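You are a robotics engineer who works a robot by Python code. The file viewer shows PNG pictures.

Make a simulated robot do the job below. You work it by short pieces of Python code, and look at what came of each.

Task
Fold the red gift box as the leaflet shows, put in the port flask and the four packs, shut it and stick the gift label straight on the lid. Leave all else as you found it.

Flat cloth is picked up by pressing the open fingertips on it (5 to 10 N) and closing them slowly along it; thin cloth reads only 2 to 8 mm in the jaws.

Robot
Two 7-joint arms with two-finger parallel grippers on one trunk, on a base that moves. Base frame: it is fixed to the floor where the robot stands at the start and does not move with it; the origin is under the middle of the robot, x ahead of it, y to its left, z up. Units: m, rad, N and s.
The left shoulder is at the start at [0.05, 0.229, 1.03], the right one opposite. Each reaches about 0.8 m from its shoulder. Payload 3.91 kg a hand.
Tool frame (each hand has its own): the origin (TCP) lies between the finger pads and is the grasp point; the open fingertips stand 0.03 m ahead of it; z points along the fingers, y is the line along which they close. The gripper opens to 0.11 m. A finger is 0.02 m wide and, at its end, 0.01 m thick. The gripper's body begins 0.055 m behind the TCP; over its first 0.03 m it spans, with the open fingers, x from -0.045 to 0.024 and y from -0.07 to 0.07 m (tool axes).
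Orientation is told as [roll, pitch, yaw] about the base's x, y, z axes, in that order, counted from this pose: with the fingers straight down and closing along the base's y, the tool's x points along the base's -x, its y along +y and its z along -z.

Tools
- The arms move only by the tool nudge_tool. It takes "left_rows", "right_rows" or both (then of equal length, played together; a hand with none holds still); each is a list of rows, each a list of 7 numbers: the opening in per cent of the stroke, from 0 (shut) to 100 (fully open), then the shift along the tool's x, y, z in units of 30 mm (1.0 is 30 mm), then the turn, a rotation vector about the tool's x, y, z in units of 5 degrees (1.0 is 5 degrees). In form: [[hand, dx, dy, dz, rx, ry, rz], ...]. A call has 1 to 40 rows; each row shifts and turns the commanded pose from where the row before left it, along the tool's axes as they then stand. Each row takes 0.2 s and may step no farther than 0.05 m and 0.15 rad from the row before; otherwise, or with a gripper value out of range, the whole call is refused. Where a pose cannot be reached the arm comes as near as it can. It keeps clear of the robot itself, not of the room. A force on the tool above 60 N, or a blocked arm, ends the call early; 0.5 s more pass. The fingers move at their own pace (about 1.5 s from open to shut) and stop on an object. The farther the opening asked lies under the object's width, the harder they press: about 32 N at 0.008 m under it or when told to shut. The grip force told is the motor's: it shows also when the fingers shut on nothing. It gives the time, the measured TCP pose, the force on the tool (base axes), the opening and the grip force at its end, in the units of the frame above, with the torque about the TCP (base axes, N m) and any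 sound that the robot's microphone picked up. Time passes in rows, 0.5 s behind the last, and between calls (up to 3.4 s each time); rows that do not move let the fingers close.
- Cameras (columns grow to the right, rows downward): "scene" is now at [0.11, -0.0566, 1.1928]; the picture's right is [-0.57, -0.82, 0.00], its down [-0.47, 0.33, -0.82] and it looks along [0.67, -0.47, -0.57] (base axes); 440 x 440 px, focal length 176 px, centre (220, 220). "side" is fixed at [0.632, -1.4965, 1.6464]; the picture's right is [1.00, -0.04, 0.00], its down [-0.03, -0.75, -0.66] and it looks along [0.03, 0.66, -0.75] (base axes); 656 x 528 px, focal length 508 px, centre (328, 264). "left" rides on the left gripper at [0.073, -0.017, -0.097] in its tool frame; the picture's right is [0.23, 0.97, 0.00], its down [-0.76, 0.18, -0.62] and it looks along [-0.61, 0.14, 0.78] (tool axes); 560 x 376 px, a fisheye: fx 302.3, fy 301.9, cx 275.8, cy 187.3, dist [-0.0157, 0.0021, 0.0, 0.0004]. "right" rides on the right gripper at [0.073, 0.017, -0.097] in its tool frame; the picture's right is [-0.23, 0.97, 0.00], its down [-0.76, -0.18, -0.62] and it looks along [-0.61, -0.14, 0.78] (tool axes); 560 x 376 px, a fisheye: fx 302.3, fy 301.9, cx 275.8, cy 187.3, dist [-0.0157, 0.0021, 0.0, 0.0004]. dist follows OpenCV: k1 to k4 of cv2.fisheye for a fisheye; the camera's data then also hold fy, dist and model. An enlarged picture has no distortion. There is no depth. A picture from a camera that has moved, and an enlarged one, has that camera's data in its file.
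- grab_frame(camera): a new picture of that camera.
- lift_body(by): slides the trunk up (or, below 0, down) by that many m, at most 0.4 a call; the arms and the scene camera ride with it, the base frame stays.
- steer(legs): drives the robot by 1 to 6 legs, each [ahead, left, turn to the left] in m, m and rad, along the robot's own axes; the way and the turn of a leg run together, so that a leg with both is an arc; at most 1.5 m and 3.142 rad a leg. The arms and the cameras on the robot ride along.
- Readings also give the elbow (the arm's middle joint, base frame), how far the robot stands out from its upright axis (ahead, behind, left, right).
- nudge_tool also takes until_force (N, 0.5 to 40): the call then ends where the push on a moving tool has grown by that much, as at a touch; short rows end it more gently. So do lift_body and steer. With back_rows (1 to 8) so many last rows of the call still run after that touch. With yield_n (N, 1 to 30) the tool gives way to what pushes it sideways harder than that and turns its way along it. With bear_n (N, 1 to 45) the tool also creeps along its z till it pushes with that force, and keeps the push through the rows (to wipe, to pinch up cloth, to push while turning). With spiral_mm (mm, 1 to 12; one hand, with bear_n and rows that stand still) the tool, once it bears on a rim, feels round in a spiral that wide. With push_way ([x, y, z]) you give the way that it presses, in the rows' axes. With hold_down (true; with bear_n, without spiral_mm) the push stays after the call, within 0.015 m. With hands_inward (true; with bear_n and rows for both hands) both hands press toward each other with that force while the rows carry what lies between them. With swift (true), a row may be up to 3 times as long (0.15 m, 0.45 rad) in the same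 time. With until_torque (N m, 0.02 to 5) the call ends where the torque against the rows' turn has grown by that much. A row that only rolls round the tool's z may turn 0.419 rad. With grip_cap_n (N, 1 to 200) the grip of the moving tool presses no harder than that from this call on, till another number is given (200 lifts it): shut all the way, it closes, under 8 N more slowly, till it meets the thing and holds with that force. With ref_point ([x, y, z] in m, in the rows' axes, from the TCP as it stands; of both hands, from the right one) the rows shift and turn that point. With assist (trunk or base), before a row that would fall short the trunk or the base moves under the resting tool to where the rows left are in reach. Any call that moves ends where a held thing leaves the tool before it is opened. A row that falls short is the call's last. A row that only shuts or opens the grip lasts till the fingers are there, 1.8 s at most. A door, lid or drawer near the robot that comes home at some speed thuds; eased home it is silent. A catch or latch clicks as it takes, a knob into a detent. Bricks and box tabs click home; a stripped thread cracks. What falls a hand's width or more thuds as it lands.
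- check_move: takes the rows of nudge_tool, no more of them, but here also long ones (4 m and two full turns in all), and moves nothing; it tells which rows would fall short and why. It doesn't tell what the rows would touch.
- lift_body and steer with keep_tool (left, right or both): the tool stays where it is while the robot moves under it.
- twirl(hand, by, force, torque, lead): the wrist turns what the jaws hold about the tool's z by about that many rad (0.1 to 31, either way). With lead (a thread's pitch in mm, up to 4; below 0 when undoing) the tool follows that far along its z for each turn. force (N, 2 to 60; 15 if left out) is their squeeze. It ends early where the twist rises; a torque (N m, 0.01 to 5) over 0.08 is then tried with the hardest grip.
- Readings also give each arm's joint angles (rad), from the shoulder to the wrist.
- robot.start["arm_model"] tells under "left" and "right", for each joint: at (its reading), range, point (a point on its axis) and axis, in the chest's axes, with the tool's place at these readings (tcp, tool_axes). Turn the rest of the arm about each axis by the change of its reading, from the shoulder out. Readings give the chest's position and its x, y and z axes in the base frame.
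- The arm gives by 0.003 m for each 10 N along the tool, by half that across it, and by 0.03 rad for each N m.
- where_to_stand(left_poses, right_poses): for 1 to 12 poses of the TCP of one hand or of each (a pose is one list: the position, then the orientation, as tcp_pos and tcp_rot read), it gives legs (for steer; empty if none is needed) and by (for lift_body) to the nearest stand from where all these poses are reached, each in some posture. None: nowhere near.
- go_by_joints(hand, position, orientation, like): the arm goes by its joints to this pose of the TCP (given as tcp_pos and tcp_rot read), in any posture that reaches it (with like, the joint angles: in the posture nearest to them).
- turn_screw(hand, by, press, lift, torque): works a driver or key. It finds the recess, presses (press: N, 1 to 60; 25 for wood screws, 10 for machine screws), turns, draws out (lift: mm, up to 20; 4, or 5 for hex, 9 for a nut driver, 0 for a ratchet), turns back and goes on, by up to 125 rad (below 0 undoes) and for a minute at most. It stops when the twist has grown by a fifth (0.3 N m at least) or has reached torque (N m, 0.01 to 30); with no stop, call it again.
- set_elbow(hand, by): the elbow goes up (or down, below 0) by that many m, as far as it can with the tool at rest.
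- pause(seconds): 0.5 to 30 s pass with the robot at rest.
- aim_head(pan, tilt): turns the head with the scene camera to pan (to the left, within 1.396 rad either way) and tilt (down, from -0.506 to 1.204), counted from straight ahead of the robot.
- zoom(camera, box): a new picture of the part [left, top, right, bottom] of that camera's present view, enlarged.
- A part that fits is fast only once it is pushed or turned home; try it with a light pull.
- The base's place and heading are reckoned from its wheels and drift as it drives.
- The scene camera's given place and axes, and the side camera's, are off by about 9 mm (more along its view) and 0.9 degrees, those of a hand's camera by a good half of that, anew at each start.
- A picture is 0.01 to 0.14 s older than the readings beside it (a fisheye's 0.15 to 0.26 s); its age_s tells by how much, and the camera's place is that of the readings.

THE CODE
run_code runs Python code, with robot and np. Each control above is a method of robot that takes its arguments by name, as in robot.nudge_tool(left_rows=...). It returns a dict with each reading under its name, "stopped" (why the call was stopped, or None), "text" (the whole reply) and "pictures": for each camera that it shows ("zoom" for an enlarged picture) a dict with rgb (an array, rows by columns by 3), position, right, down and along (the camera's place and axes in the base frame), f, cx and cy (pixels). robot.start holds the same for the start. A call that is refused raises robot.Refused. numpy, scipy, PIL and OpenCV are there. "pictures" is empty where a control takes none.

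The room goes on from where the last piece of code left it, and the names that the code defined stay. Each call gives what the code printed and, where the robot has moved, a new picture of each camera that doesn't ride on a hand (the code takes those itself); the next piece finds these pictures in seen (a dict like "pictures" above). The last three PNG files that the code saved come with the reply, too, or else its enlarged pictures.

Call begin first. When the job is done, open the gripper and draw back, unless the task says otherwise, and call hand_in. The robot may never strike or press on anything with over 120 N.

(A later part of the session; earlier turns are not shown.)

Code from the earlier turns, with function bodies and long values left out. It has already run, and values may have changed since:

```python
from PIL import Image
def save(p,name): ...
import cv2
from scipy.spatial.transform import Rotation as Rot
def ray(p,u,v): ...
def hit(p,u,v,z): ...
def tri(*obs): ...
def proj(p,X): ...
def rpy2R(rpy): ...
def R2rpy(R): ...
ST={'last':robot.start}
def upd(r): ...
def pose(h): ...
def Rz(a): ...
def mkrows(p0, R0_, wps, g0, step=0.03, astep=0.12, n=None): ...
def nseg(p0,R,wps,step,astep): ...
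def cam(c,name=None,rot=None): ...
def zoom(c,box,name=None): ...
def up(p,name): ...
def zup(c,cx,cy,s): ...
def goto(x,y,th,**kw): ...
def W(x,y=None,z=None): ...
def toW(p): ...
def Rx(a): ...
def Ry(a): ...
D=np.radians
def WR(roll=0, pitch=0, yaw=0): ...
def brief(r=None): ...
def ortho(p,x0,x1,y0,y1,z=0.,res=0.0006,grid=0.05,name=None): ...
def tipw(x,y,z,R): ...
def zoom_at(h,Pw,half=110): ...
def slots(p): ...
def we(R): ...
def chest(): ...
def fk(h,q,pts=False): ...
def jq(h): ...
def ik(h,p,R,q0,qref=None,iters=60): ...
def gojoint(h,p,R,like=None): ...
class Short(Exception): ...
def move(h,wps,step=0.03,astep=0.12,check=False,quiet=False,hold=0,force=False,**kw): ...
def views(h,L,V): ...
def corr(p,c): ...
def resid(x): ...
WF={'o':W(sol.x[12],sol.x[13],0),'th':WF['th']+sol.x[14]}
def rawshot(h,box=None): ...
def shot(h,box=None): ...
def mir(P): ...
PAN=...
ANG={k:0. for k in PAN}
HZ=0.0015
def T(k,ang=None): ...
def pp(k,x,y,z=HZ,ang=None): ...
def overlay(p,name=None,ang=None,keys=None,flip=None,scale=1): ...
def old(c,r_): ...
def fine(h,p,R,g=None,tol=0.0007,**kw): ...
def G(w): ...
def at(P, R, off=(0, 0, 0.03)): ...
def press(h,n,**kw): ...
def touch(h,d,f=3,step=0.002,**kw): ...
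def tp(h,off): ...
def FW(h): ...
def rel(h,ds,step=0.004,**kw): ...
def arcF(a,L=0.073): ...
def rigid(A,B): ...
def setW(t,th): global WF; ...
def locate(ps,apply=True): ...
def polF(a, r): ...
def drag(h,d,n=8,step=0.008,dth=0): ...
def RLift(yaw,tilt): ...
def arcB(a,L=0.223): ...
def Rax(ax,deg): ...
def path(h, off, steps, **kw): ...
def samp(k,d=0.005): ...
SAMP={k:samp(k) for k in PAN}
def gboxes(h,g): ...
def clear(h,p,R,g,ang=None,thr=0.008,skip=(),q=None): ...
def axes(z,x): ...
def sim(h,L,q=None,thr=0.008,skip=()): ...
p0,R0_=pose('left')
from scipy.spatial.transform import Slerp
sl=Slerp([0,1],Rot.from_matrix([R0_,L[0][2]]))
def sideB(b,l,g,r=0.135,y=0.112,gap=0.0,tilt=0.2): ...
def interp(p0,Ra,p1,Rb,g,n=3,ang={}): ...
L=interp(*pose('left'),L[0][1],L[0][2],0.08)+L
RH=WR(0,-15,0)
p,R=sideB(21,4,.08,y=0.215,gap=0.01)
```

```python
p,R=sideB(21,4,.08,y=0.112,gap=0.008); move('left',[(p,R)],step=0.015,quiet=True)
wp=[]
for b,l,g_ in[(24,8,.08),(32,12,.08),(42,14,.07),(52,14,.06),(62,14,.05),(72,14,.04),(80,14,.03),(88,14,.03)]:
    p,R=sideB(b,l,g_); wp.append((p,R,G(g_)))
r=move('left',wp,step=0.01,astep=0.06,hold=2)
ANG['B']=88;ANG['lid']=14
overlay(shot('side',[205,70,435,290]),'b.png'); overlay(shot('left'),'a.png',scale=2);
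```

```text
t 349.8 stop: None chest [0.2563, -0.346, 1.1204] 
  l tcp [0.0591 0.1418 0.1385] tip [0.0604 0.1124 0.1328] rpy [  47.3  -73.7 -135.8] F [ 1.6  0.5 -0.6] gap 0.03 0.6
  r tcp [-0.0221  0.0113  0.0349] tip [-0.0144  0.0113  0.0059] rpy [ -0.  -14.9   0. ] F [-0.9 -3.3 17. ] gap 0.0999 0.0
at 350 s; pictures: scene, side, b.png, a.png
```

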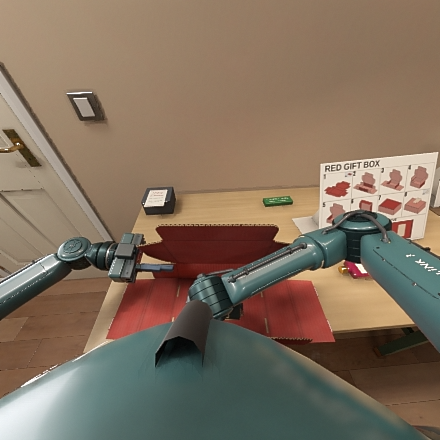

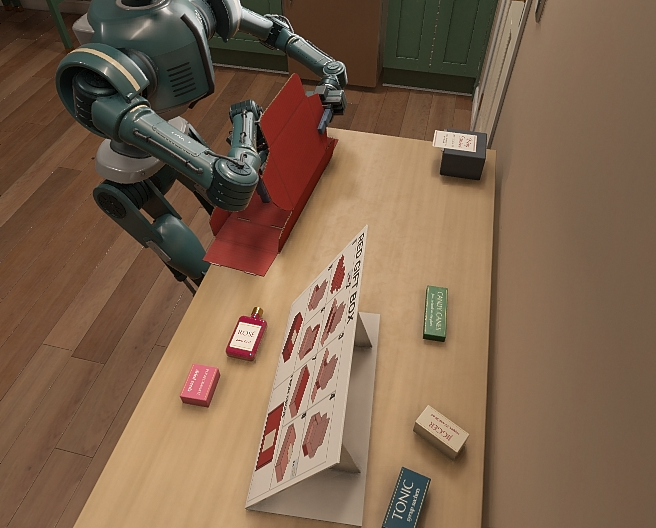

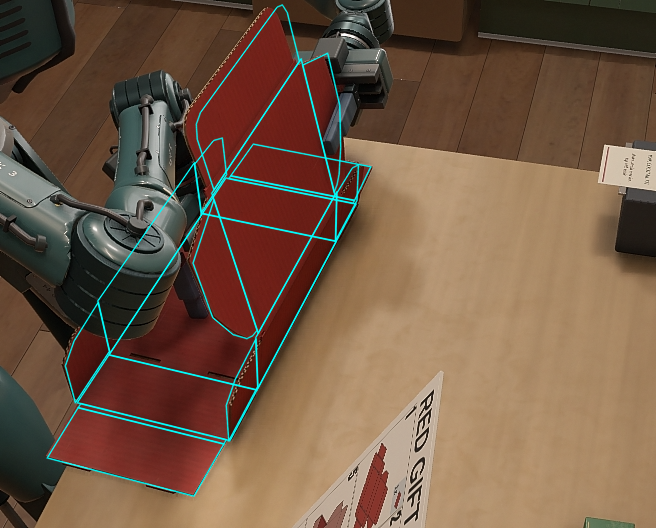

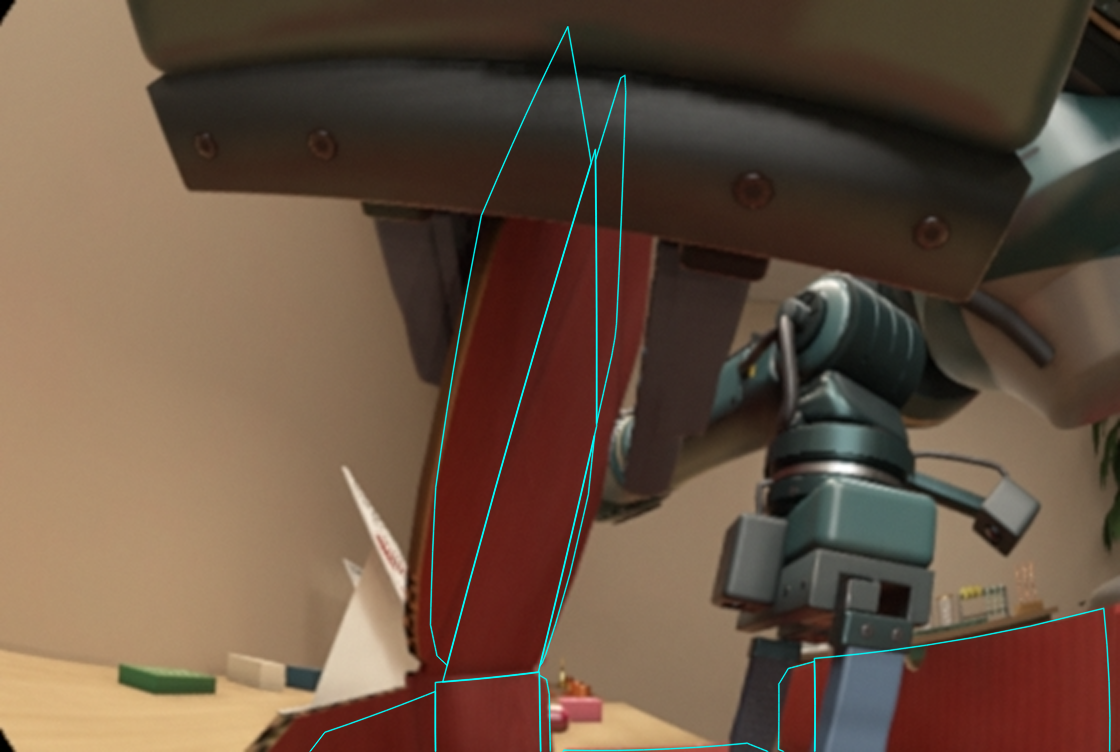

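```python
AZ=0.003
def T(k,ang=None):
    ang=ang or ANG
    par,c,a,_=PAN[k]
    if par is None: return np.eye(3),np.zeros(3)
    R,t=T(par,ang); c=np.array([c[0],c[1],AZ]); Ri=Rot.from_rotvec(np.array([a[0],a[1],0.])*D(ang[k])).as_matrix()
    return R@Ri,R@(c-Ri@c)+t
def gripB(b,l,r=0.10,y=0.124,tilt=0.45):
    ang={**ANG,'B':b,'lid':l}; th=D(b+l); er=np.array([np.cos(th),0,np.sin(th)])
    R=axes(np.array([0,-1,0])-tilt*er,-er)
    return at(pp('lid',0.084+r,y,HZ,ang),R),R
L=[]
for b,l in[(85,10),(90,-10),(100,-20),(115,-35),(130,-45),(110,-30),(88,-18)]:
    p,R=gripB(b,l); L.append(((b,l),p,R,0.003,{'B':b,'lid':l}))
    print(b,l,clear('right',*pose('right'),0.1,{**ANG,'B':b,'lid':l},thr=0.02,skip=[('tip','*')],q=jq('right')))
sim('left',L,skip=[('tip','lid'),('tip','DL'),('fin','DL'),('blk','DL')]);
```

```text
85 10 []
90 -10 []
100 -20 []
115 -35 []
130 -45 [('arm', 'DR', 17)]
110 -30 []
88 -18 []
(85, 10) [ 0.29  0.89 -0.48  1.9   1.95 -1.09 -1.29]  [('pod', 'DL', 8)]
(90, -10) [ 0.34  0.8  -0.45  1.8   1.95 -1.28 -1.06]  [('pod', 'DL', 8)]
(100, -20) [ 0.28  0.8  -0.4   1.85  1.92 -1.28 -1.05]  [('pod', 'DL', 8)]
(115, -35) [ 0.2   0.81 -0.36  1.9   1.91 -1.27 -1.05]  [('pod', 'DL', 8)]
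(130, -45) [ 0.09  0.82 -0.31  1.98  1.87 -1.22 -1.14]  [('pod', 'DL', 8)]
(110, -30) [ 0.22  0.79 -0.36  1.88  1.9  -1.29 -1.05]  [('pod', 'DL', 8)]
(88, -18) [ 0.4   0.74 -0.46  1.7   1.96 -1.38 -0.93]  [('pod', 'DL', 8)]
at 350 s; pictures: none, as the robot has not moved
```

```python
rel('right',[(0,0,-0.003)]); print(FW('right'))
p,R=gripB(82,12); n=R[:,1]
move('left',[(p-n*0.013,R)],step=0.008,astep=0.05,quiet=True)
move('left',[(p-n*0.009,R,G(0.02)),(p-n*0.004,R,G(0.01)),(p,R,0)],quiet=True,hold=4); brief()
wp=[gripB(b,l) for b,l in[(86,2),(90,-10),(100,-22),(110,-32)]]
r=move('left',wp,step=0.004,astep=0.04,hold=2); print(ST['last']['left_torque'])
ANG['B']=110;ANG['lid']=-32
overlay(shot('side',[205,70,435,290]),'b.png'); overlay(shot('left'),'a.png',scale=2);
```

```text
[-0.5 -1.7 25.6]
t 353.3 stop: None chest [0.2559, -0.3453, 1.1206] 
  l tcp [0.0922 0.1514 0.1144] tip [0.093  0.1242 0.1019] rpy [  8.7 -65.1 -97.8] F [ 1.  -0.1 -0.1] gap 0.0024 31.9
  r tcp [-0.0222  0.0112  0.0348] tip [-0.0144  0.0112  0.0058] rpy [ -0. -15.   0.] F [-1.7 -1.8 24.3] gap 0.0999 0.0
t 356.6 stop: None chest [0.2558, -0.3452, 1.1207] 
  l tcp [0.0727 0.1505 0.1131] tip [0.0706 0.1232 0.1008] rpy [-24.  -63.4 -67.8] F [4.9 3.8 5.1] gap 0.0023 32.1
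  r tcp [-0.0222  0.0112  0.0348] tip [-0.0144  0.0112  0.0058] rpy [ -0. -15.   0.] F [-0.5 -2.4 24.9] gap 0.0999 0.1
[0.17, -0.59, 0.15]
at 357 s; pictures: scene, side, b.png, a.png
```

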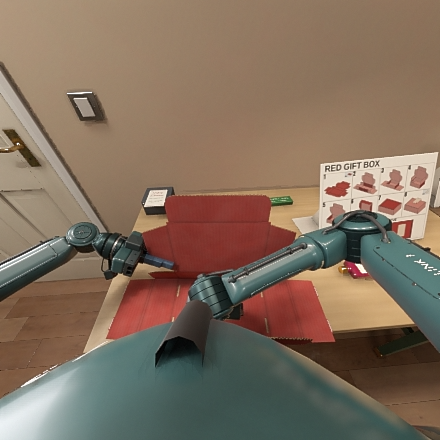

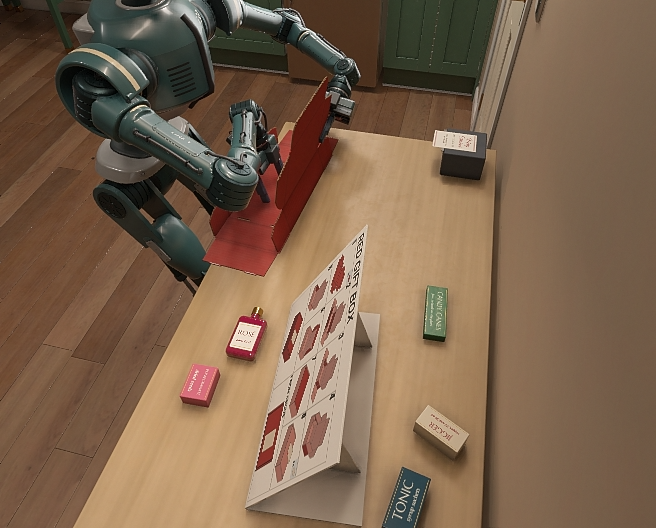

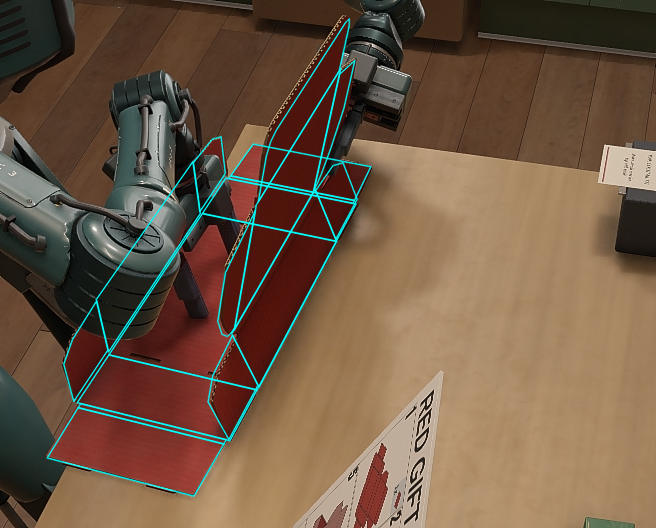

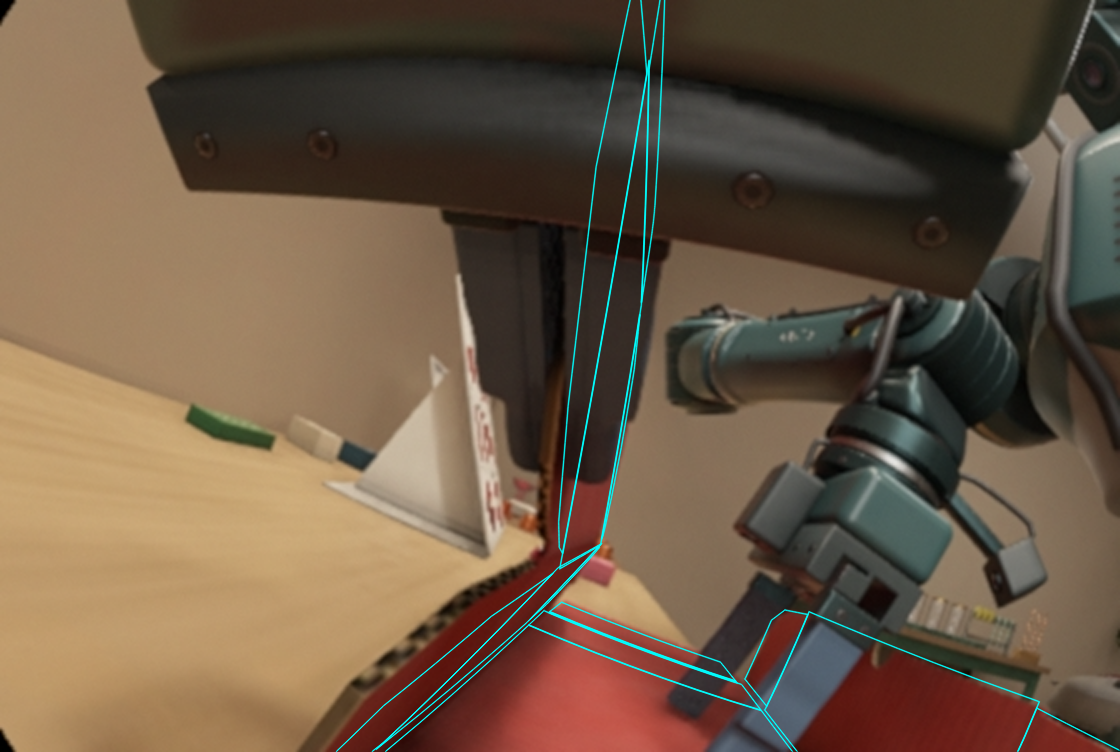

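```python
wp=[gripB(b,l) for b,l in[(118,-40),(126,-47),(134,-54)]]
r=move('left',wp,step=0.004,astep=0.04,hold=2); print(ST['last']['left_torque'])
ANG['B']=131;ANG['lid']=-50
a=overlay(shot('side',[205,70,435,290]))
wp=[gripB(b,l) for b,l in[(120,-44),(105,-32),(90,-20)]]
r=move('left',wp,step=0.005,astep=0.04,hold=2); print(ST['last']['left_torque'])
p,R=pose('left'); move('left',[(p,R,G(0.05))],hold=3,quiet=True)
move('left',[(p-0.10*R[:,2],R)],step=0.02,quiet=True,hold=2)
ANG['B']=90;ANG['lid']=-20
b=overlay(shot('side',[205,70,435,290])); Image.fromarray(np.hstack([a,b])).save('b.png'); overlay(shot('left'),'a.png',scale=2);
```

```text
t 359.1 stop: None chest [0.2556, -0.3455, 1.1207] 
  l tcp [0.0394 0.1521 0.095 ] tip [0.0372 0.1247 0.0828] rpy [-23.4 -63.7 -69. ] F [ 4.6 -0.2  7.6] gap 0.0023 31.7
  r tcp [-0.0222  0.0112  0.0348] tip [-0.0144  0.0112  0.0058] rpy [ -0. -15.   0.] F [-0.2 -1.6 24.6] gap 0.0999 0.0
[0.27, -0.55, 0.07]
t 362.9 stop: None chest [0.2553, -0.3451, 1.1207] 
  l tcp [0.0989 0.1504 0.1132] tip [0.0941 0.123  0.1018] rpy [-43.8 -58.2 -51.7] F [0.1 3.1 6.8] gap 0.0022 32.5
  r tcp [-0.0223  0.0113  0.0348] tip [-0.0145  0.0112  0.0059] rpy [ -0.1 -15.2  -0.1] F [ 0.1 -2.6 23.8] gap 0.0999 0.1
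[0.48, 0.01, -0.25]
at 367 s; pictures: scene, side, b.png, a.png
```

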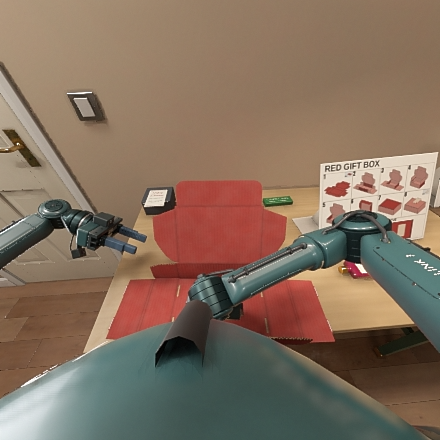

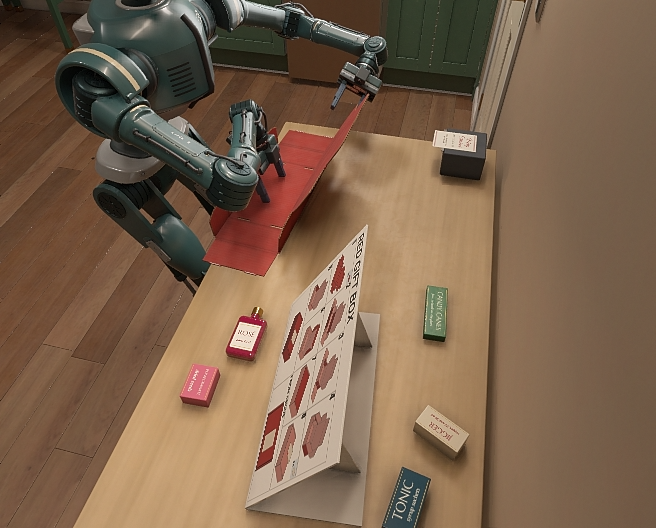

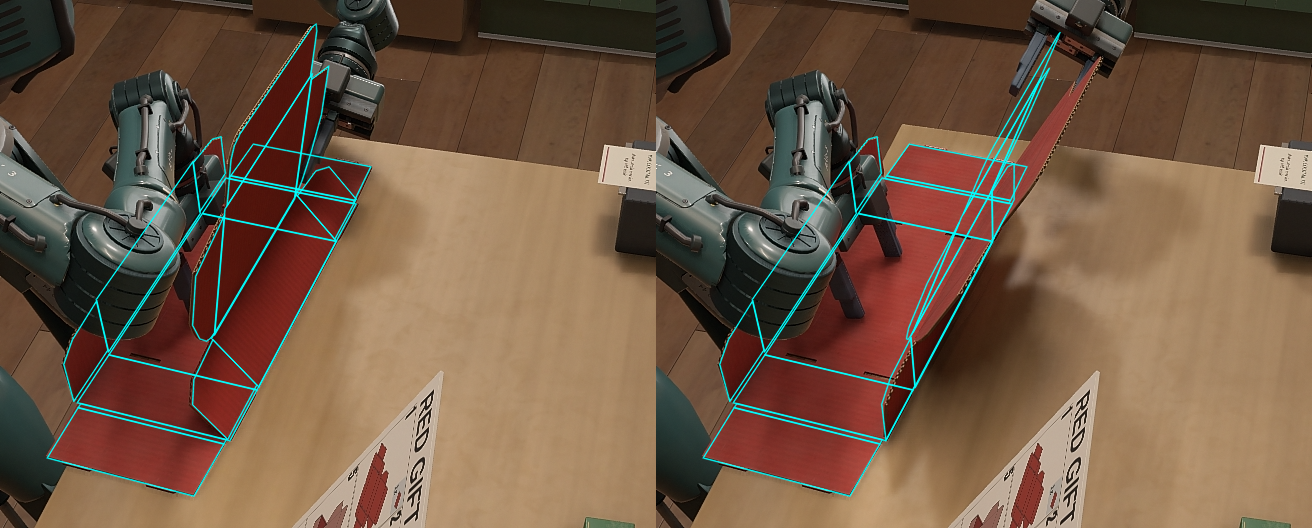

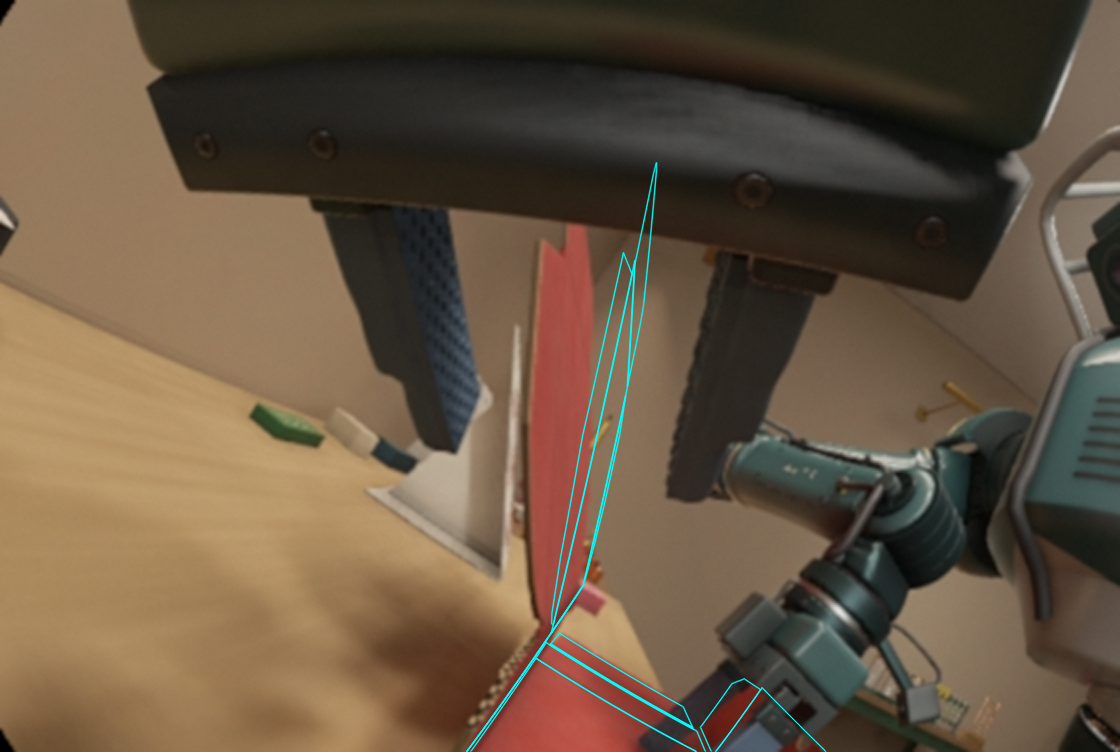

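```python
ANG['B']=86;ANG['lid']=-28
pS=shot('side',[235,175,335,275]); overlay(pS,'b.png',keys=['base','B','eBR','SR','F','eFR'])
R=axes((0,-1,-0.5),(0,0,-1))
move('left',[(W(0.06,0.28,0.17),R,100)],quiet=True,hold=3)
pL=zoom_at('left',[0.04,0.13,0.05],110); overlay(pL,'a.png',scale=2,keys=['base','B','eBL','SL','F','eFL','lid','DL']);
```

```text
at 368 s; pictures: scene, side, b.png, a.png
```

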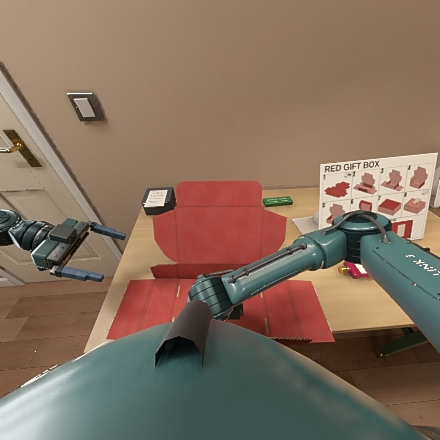

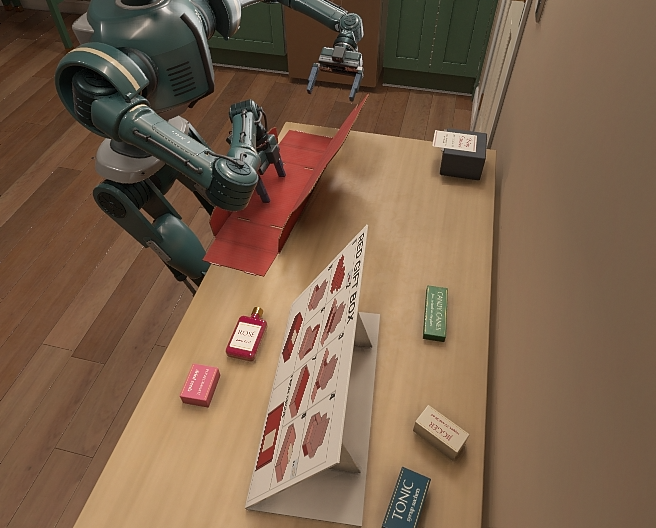

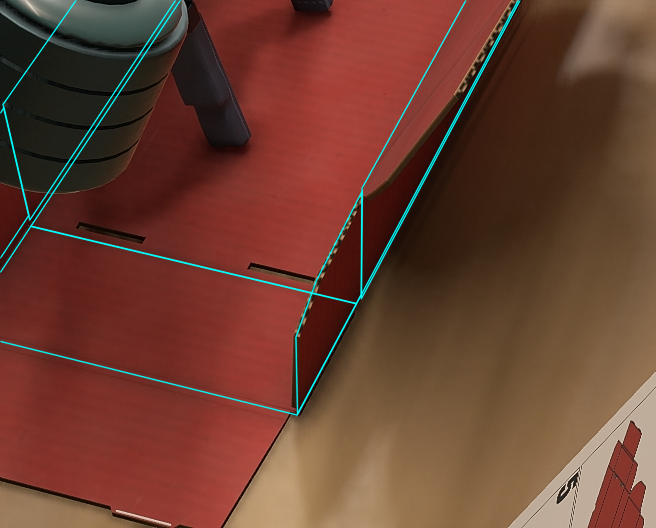

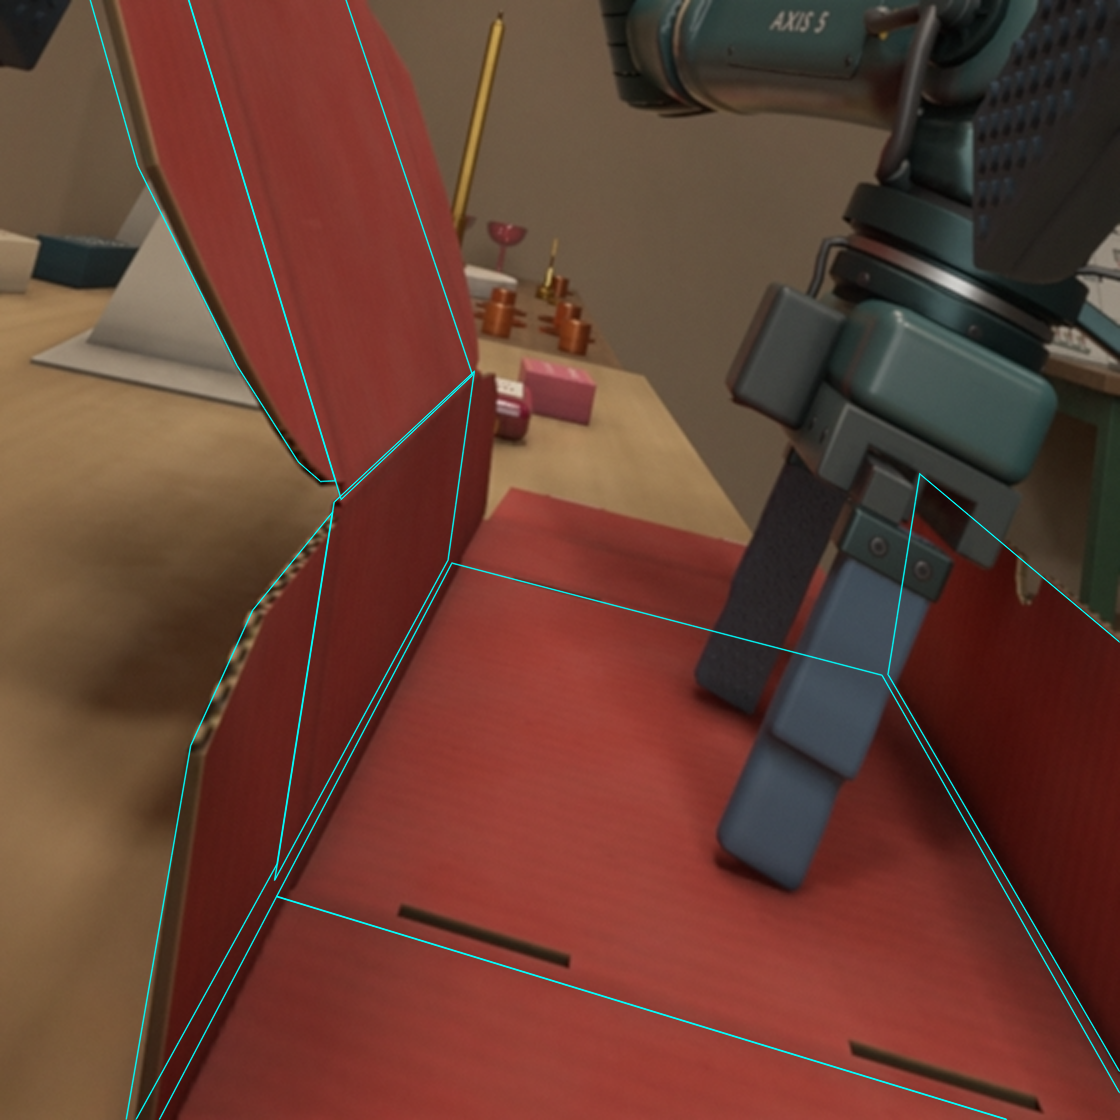

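```python
AZ=0.002
ANG['B']=85.5
p,R=gripB(85.5,-28)
move('left',[(p-0.09*R[:,2],R,G(0.04))],quiet=True,hold=2); move('left',[(p,R)],step=0.015,quiet=True); fine('left',p,R)
move('left',[(None,None,0)],quiet=True,hold=5); brief()
wp=[gripB(b,l) for b,l in[(95,-32),(110,-40),(122,-47),(132,-52),(140,-56)]]
r=move('left',wp,step=0.005,astep=0.04,hold=2)
wp=[gripB(b,l) for b,l in[(130,-52),(120,-46),(105,-37),(90,-28)]]
r=move('left',wp,step=0.005,astep=0.04,hold=2)
p,R=pose('left'); move('left',[(p,R,G(0.05))],hold=3,quiet=True)
move('left',[(p-0.10*R[:,2],R)],step=0.02,quiet=True)
ANG['B']=90;ANG['lid']=-29
pS=shot('side',[235,175,335,275]); overlay(pS,'b.png',keys=['base','B','eBR','SR','F','eFR'])
R=axes((0,-1,-0.5),(0,0,-1))
move('left',[(W(0.06,0.28,0.17),R,100)],quiet=True,hold=3)
pL=zoom_at('left',[0.04,0.13,0.05],110); overlay(pL,'a.png',scale=1.5,keys=['base','B','eBL','SL','F','eFL','lid','DL']);
```

```text
t 375.3 stop: None chest [0.2558, -0.3454, 1.1208] 
  l tcp [0.1103 0.1509 0.1075] tip [0.1036 0.1236 0.0971] rpy [-57.2 -50.4 -40.1] F [0.3 1.2 0.7] gap 0.0024 32.1
  r tcp [-0.0223  0.0113  0.0348] tip [-0.0144  0.0113  0.0058] rpy [ -0.1 -15.2  -0.1] F [-1.4 -2.7 24.8] gap 0.0999 0.0
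t 379.6 stop: None chest [0.2553, -0.3456, 1.1211] 
  l tcp [0.0348 0.1523 0.0931] tip [0.0337 0.125  0.0808] rpy [-12.3 -65.3 -78.9] F [ 1.7 -2.4  9.6] gap 0.0024 32.2
  r tcp [-0.0223  0.0113  0.0348] tip [-0.0144  0.0113  0.0059] rpy [ -0.1 -15.2  -0.1] F [-0.1 -0.7 24.2] gap 0.0999 0.0
t 383.5 stop: None chest [0.2555, -0.3462, 1.1209] 
  l tcp [0.1024 0.1525 0.1089] tip [0.0964 0.1252 0.0982] rpy [-53.3 -53.4 -43.3] F [-1.1  3.3 10.8] gap 0.0024 32.1
  r tcp [-0.0223  0.0113  0.0348] tip [-0.0144  0.0113  0.0059] rpy [ -0.1 -15.2  -0.1] F [ 0.1 -0.8 23.4] gap 0.0999 0.0
at 389 s; pictures: scene, side, b.png, a.png
```

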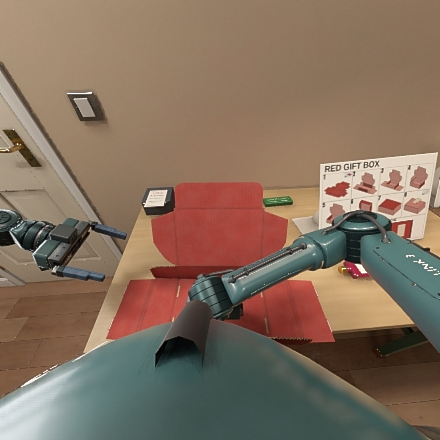

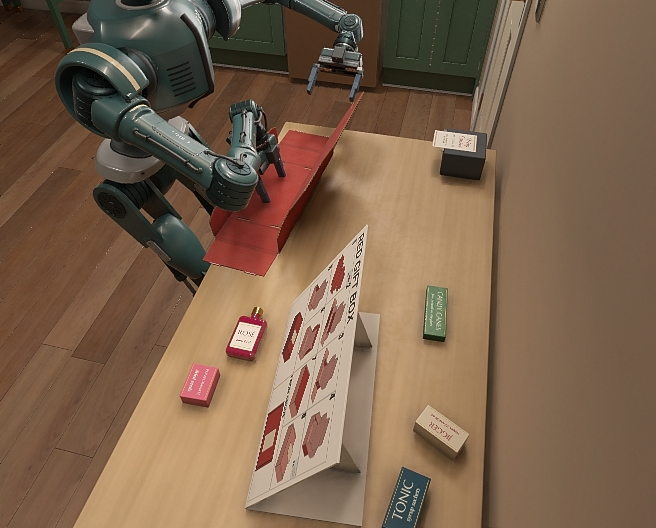

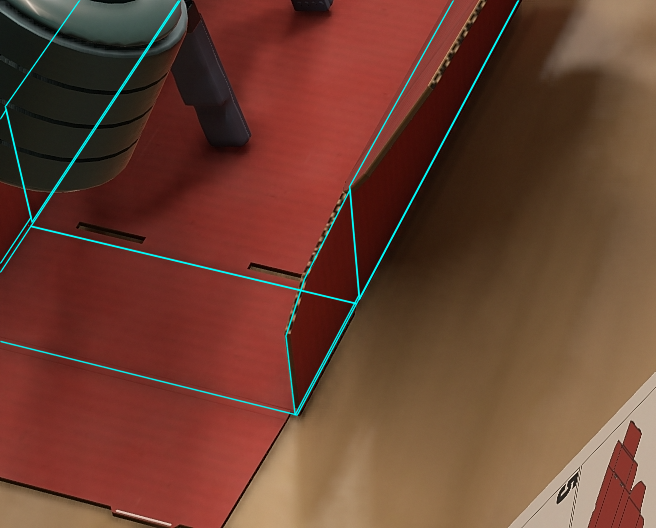

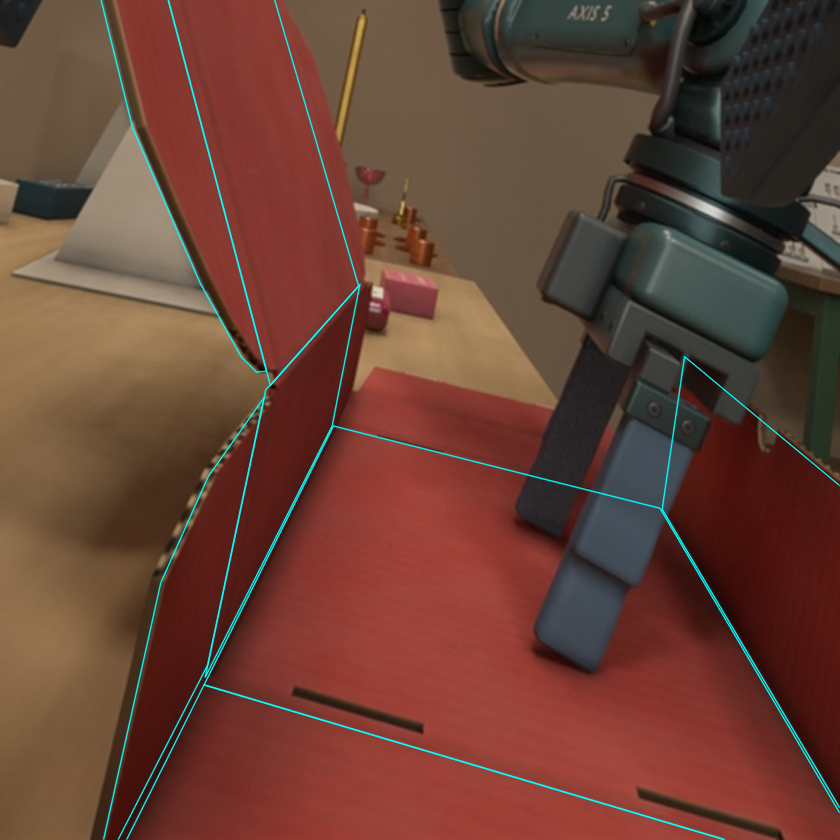

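```python
move('left',[(W(0.0,0.30,0.22),WR(0,0,-90))],quiet=True)
rel('right',[(0,0,0.02)],step=0.01)
RH=WR(0,0,0); fine('right',at((0.0,0.0,0.016),RH),RH); touch('right',(0,0,-0.018))
p0=pose('right')[0]; drag('right',(0.045,0,0),n=8)
d=toW(pose('right')[0])-toW(p0); setW(d[:2]-[0.004,0],0)
rel('right',[(0,0,0.02),(-0.02,0,0.12)],step=0.02)
move('right',[(W(-0.01,-0.13,0.2),WR(0,10,90))],quiet=True)
r=upd(robot.steer(legs=[[-0.08,0,0]]))
move('right',[(W(-0.0,-0.14,0.2),WR(0,10,90))],quiet=True,hold=2)
move('left',[(W(0.0,0.16,0.2),WR(0,10,-90))],quiet=True,hold=2)
locate([zoom_at('left',[0,0.05,0],130),zoom_at('right',[0,-0.05,0],130)]); print(toW(chest()[0]))
overlay(shot('left'),'a.png',scale=2); overlay(shot('right'),'b.png',scale=2);
```

```text
every row is in reach
t 399.3 stop: None chest [0.2573, -0.3457, 1.1243] 
  l tcp [0.0012 0.3025 0.2182] tip [0.001  0.3025 0.1882] rpy [ -0.3  -0.1 -89.9] F [ 0.2 -0.2  0.8] gap 0.1101 0.0
  r tcp [ 0.045  -0.      0.0327] tip [ 0.045  -0.      0.0027] rpy [0.  0.  0.1] F [-2.2 -1.6  6.8] gap 0.0999 0.0
shift [0.0037 0.0023] deg 0.17 err 0.0007 n 4
[-0.4286  0.0016  0.3647]
at 410 s; pictures: scene, side, a.png, b.png
```

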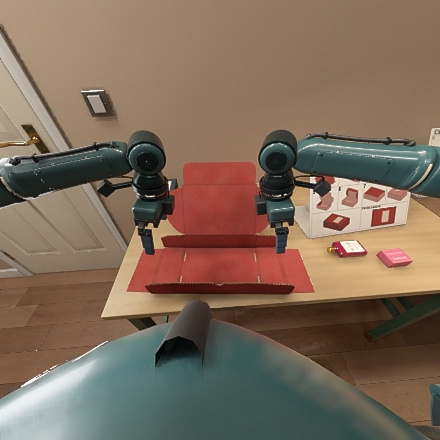

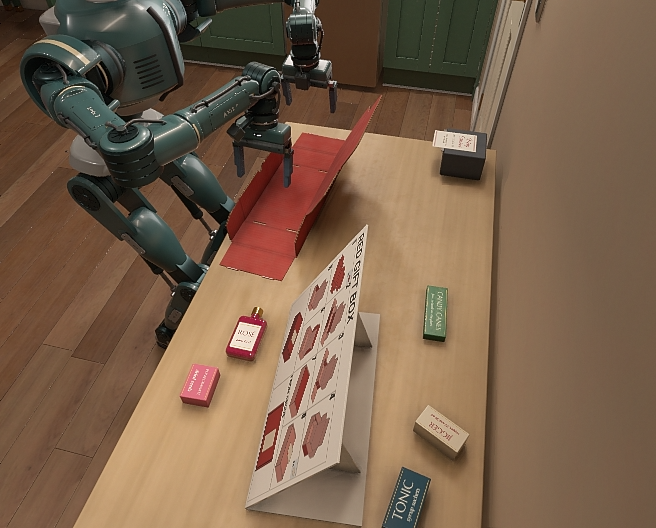

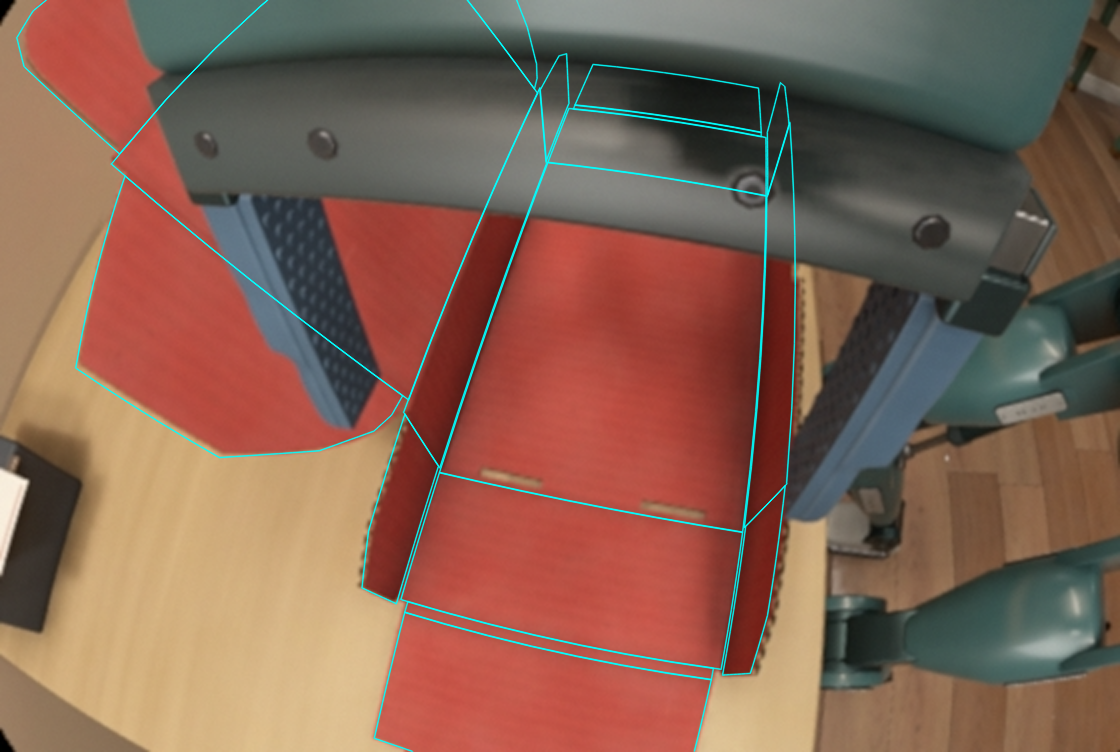

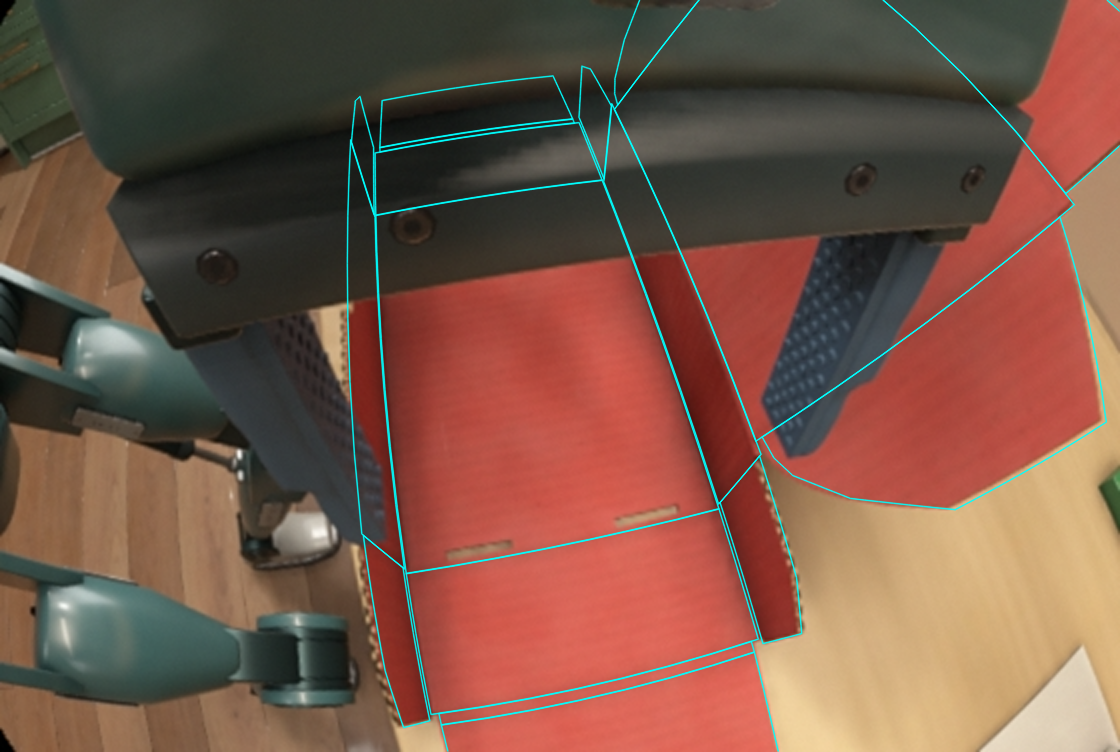

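```python
ANG['F']=88;ANG['B']=89
def pushpose(k,fx,fy,ang,R,g=0.0,side=-1,extra=0.0):
    # shut tips touch panel k at flat point (fx,fy) from its outer (side=-1) face
    A={**ANG,**ang}; Rk,tk=T(k,A); n=Rk[:,2]*side; P=Rk@np.array([fx,fy,HZ+side*0.0015])+tk
    Rw=Rz(WF['th']).T@R
    C=np.array([[x,y,0] for x in(-.009,.009) for y in(-g/2-.009,g/2+.009)])@Rw.T
    s=-(C@n).min()+0.001
    return at(P+n*(s+extra),R)
def earR(s,fb,a):
    # s=+1 left, fb=+1 back; hand leans outward, swinging a little with the ear
    yaw=(np.interp(a,[0,90,130],[10,-12,-25]) if fb==1 else np.interp(a,[0,60,130],[-35,-15,0]))
    hd=np.array([np.sin(D(yaw)),s*np.cos(D(yaw)),0]); t=D(42 if fb==1 else 35)
    return axes(-(hd*np.sin(t)+np.array([0,0,np.cos(t)])),hd)
def earpath(s,fb,amax,z=0.022,r=0.06):
    k='e'+('B' if fb==1 else 'F')+('L' if s==1 else 'R'); out=[]
    for a,ex in [(0,0.008)]+[(a,0) for a in np.linspace(0,amax,11)]:
        R=earR(s,fb,a); out.append(((k,round(a)),pushpose(k,fb*(0.084+z),s*(0.1245+r),{k:a},R,extra=ex),R,0.0,{k:a}))
    return k,out
for fb in(1,-1):
    k,L=earpath(1,fb,126); 
    if fb==-1: L=[(a,b,c,d,{**e,'eBL':86}) for a,b,c,d,e in L]
    sim('left',L[::2]+L[-1:],skip=[('tip',k)],thr=0.006)
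```

```text
('eBL', 0) [ 1.01  0.65 -1.09  1.04  1.87 -1.38 -1.55]  [('fin-', 'eBL', 6)]
('eBL', 13) [ 0.9   0.72 -0.99  1.22  1.81 -1.34 -1.44]  [('fin-', 'eBL', 1)]
('eBL', 38) [ 0.77  0.82 -0.92  1.45  1.75 -1.24 -1.26]  []
('eBL', 63) [ 0.68  0.87 -0.88  1.64  1.67 -1.12 -1.06]  []
('eBL', 88) [ 0.63  0.88 -0.89  1.77  1.53 -1.01 -0.83]  []
('eBL', 113) [ 0.62  0.85 -0.93  1.86  1.33 -0.93 -0.54]  []
('eBL', 126) [ 0.62  0.82 -0.94  1.89  1.22 -0.91 -0.4 ]  []
('eFL', 0) [ 0.74  1.37 -1.41  2.39  0.84 -0.65  0.22]  []
('eFL', 13) [ 0.7   1.33 -1.29  2.3   1.05 -0.68 -0.03]  [('fin+', 'eFL', 5)]
('eFL', 38) [ 0.72  1.24 -1.21  2.16  1.31 -0.76 -0.37]  []
('eFL', 63) [ 0.74  1.11 -1.14  2.04  1.43 -0.89 -0.57]  []
('eFL', 88) [ 0.76  1.   -1.11  1.97  1.45 -0.98 -0.65]  []
('eFL', 113) [ 0.78  0.91 -1.11  1.93  1.45 -1.05 -0.71]  []
('eFL', 126) [ 0.78  0.87 -1.12  1.92  1.45 -1.08 -0.73]  []
at 410 s; pictures: none, as the robot has not moved
```

```python
def hold(h,x,y,g=0.07,n=20,R=None):
    R=WR(0,0,90 if h=='right' else -90) if R is None else R
    move(h,[(at((x,y,0.11),R),R,G(g))],quiet=True)
    print('hold clear',clear(h,at((x,y,0.003),R),R,g,skip=[('tip','base'),('tip','table')],q=jq(h)))
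    move(h,[(at((x,y,0.03),R),R)],quiet=True); fine(h,at((x,y,0.012),R),R)
    touch(h,(0,0,-0.014)); rel(h,[(0,0,-n*0.00031)],step=0.003); print('hold',FW(h))
def foldear(h,s,fb,amax,first=True):
    k,L=earpath(s,fb,amax)
    p,R=L[0][1:3]
    move(h,[(p-0.07*R[:,2]+[0,0,0.03],R,0)],quiet=True,hold=3); move(h,[(p,R)],step=0.015,quiet=True); fine(h,p,R)
    r=move(h,[(l[1],l[2]) for l in L[1:]],step=0.006,astep=0.05,hold=2,quiet=True); print('F at end',FW(h))
    a=overlay(shot(h),ang={**ANG,k:amax},keys=[k,'base'])
    k,L2=earpath(s,fb,amax)
    r=move(h,[(l[1],l[2]) for l in L2[-2:5:-1]],step=0.008,astep=0.05,quiet=True)
    p,R=pose(h); move(h,[(p-0.08*R[:,2]+[0,0,0.03],R)],quiet=True,hold=2)
    ANG[k]=86
    return a
hold('right',-0.005,-0.05)
a=foldear('left',1,1,126)
b=overlay(shot('left'),keys=['eBL','base','B','F','eFL']); Image.fromarray(np.hstack([a,b])).save('a.png')
overlay(shot('scene',[120,200,240,320]),'b.png',scale=1.5,keys=['eBL','base','B','F','eFL']);
```

```text
hold clear []
hold [-2.3 -2.5 12.7]
F at end [-0.2 -0.6  0.6]
at 432 s; pictures: scene, side, a.png, b.png
```

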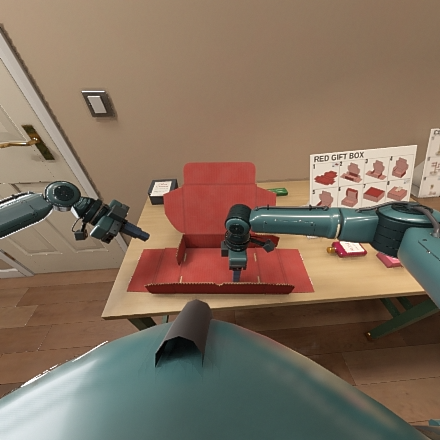

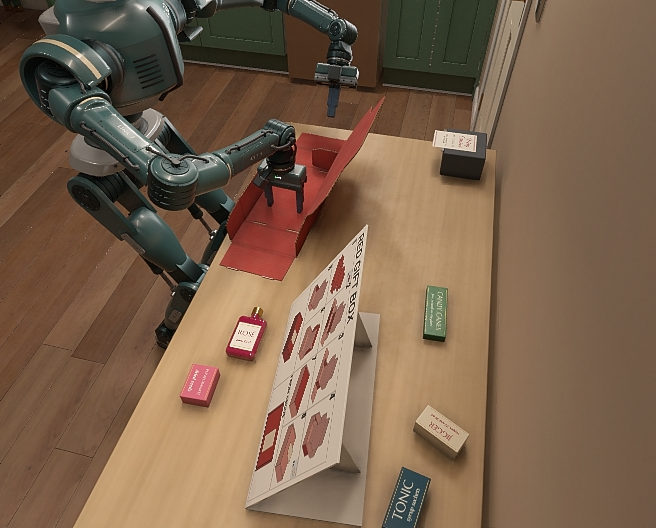

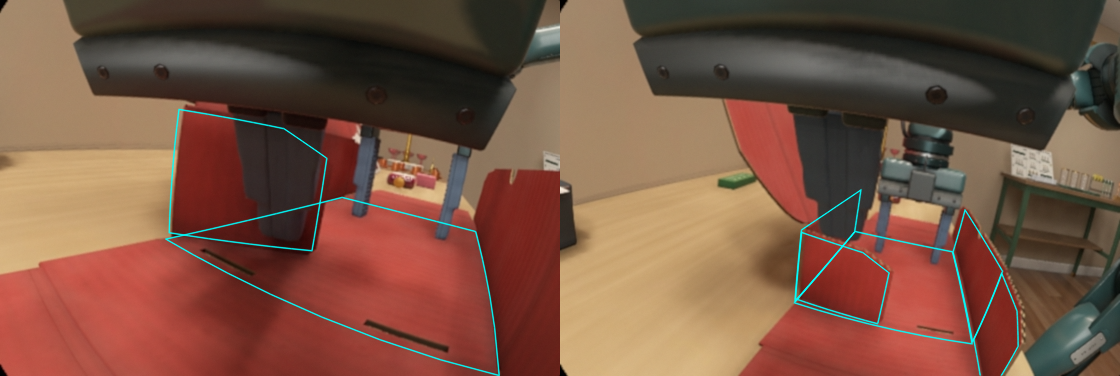

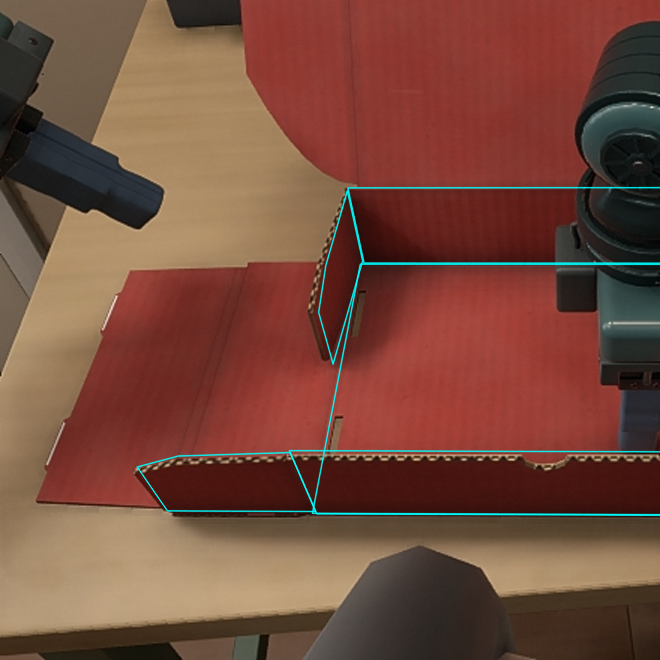

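```python
def repush(h,s,fb,a0,amax):
    k='e'+('B' if fb==1 else 'F')+('L' if s==1 else 'R')
    def P(a,ex=0): R=earR(s,fb,a); return pushpose(k,fb*(0.084+0.022),s*(0.1845),{k:a},R,extra=ex),R
    p,R=P(a0,0.01); move(h,[(p-0.05*R[:,2],R,0)],quiet=True); fine(h,p,R)
    move(h,[P(a) for a in np.linspace(a0,amax,6)],step=0.006,astep=0.05,hold=2,quiet=True)
    move(h,[P(a) for a in np.linspace(amax,72,6)[1:]],step=0.008,astep=0.05,quiet=True)
    p,R=pose(h); move(h,[(p-0.08*R[:,2]+[0,0,0.03],R)],quiet=True,hold=2)
repush('left',1,1,82,132)
move('left',[(W(-0.03,0.25,0.16),None)],quiet=True)
a=foldear('left',1,-1,132)
ANG['eBL']=ANG['eFL']=88
overlay(shot('scene',[120,200,240,320]),'b.png',scale=1.5,keys=['eBL','base','B','F','eFL']);
```

```text
CHECK left hand would fall short: row 5 (row 5: joint 4 at its end (1 is at the shoulder); short by 0.013 m and 0.052 rad; the last pose is in reach with the trunk moved by 0.05 m; with assist the robot looks for a place from which the rows are in reach)
Traceback (most recent call last):
  File "code61", line 11, in <module>
    a=foldear('left',1,-1,132)
  File "code60", line 11, in foldear
    move(h,[(p-0.07*R[:,2]+[0,0,0.03],R,0)],quiet=True,hold=3); move(h,[(p,R)],step=0.015,quiet=True); fine(h,p,R)
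    ~~~~^^^^^^^^^^^^^^^^^^^^^^^^^^^^^^^^^^^^^^^^^^^^^^^^^^^^^^
  File "code19", line 12, in move
    if not force: raise Short(c)
                  ^^^^^^^^^^^^^^
Short: left hand would fall short: row 5 (row 5: joint 4 at its end (1 is at the shoulder); short by 0.013 m and 0.052 rad; the last pose is in reach with the trunk moved by 0.05 m; with assist the robot looks for a place from which the rows are in reach)
at 442 s; pictures: scene, side
```

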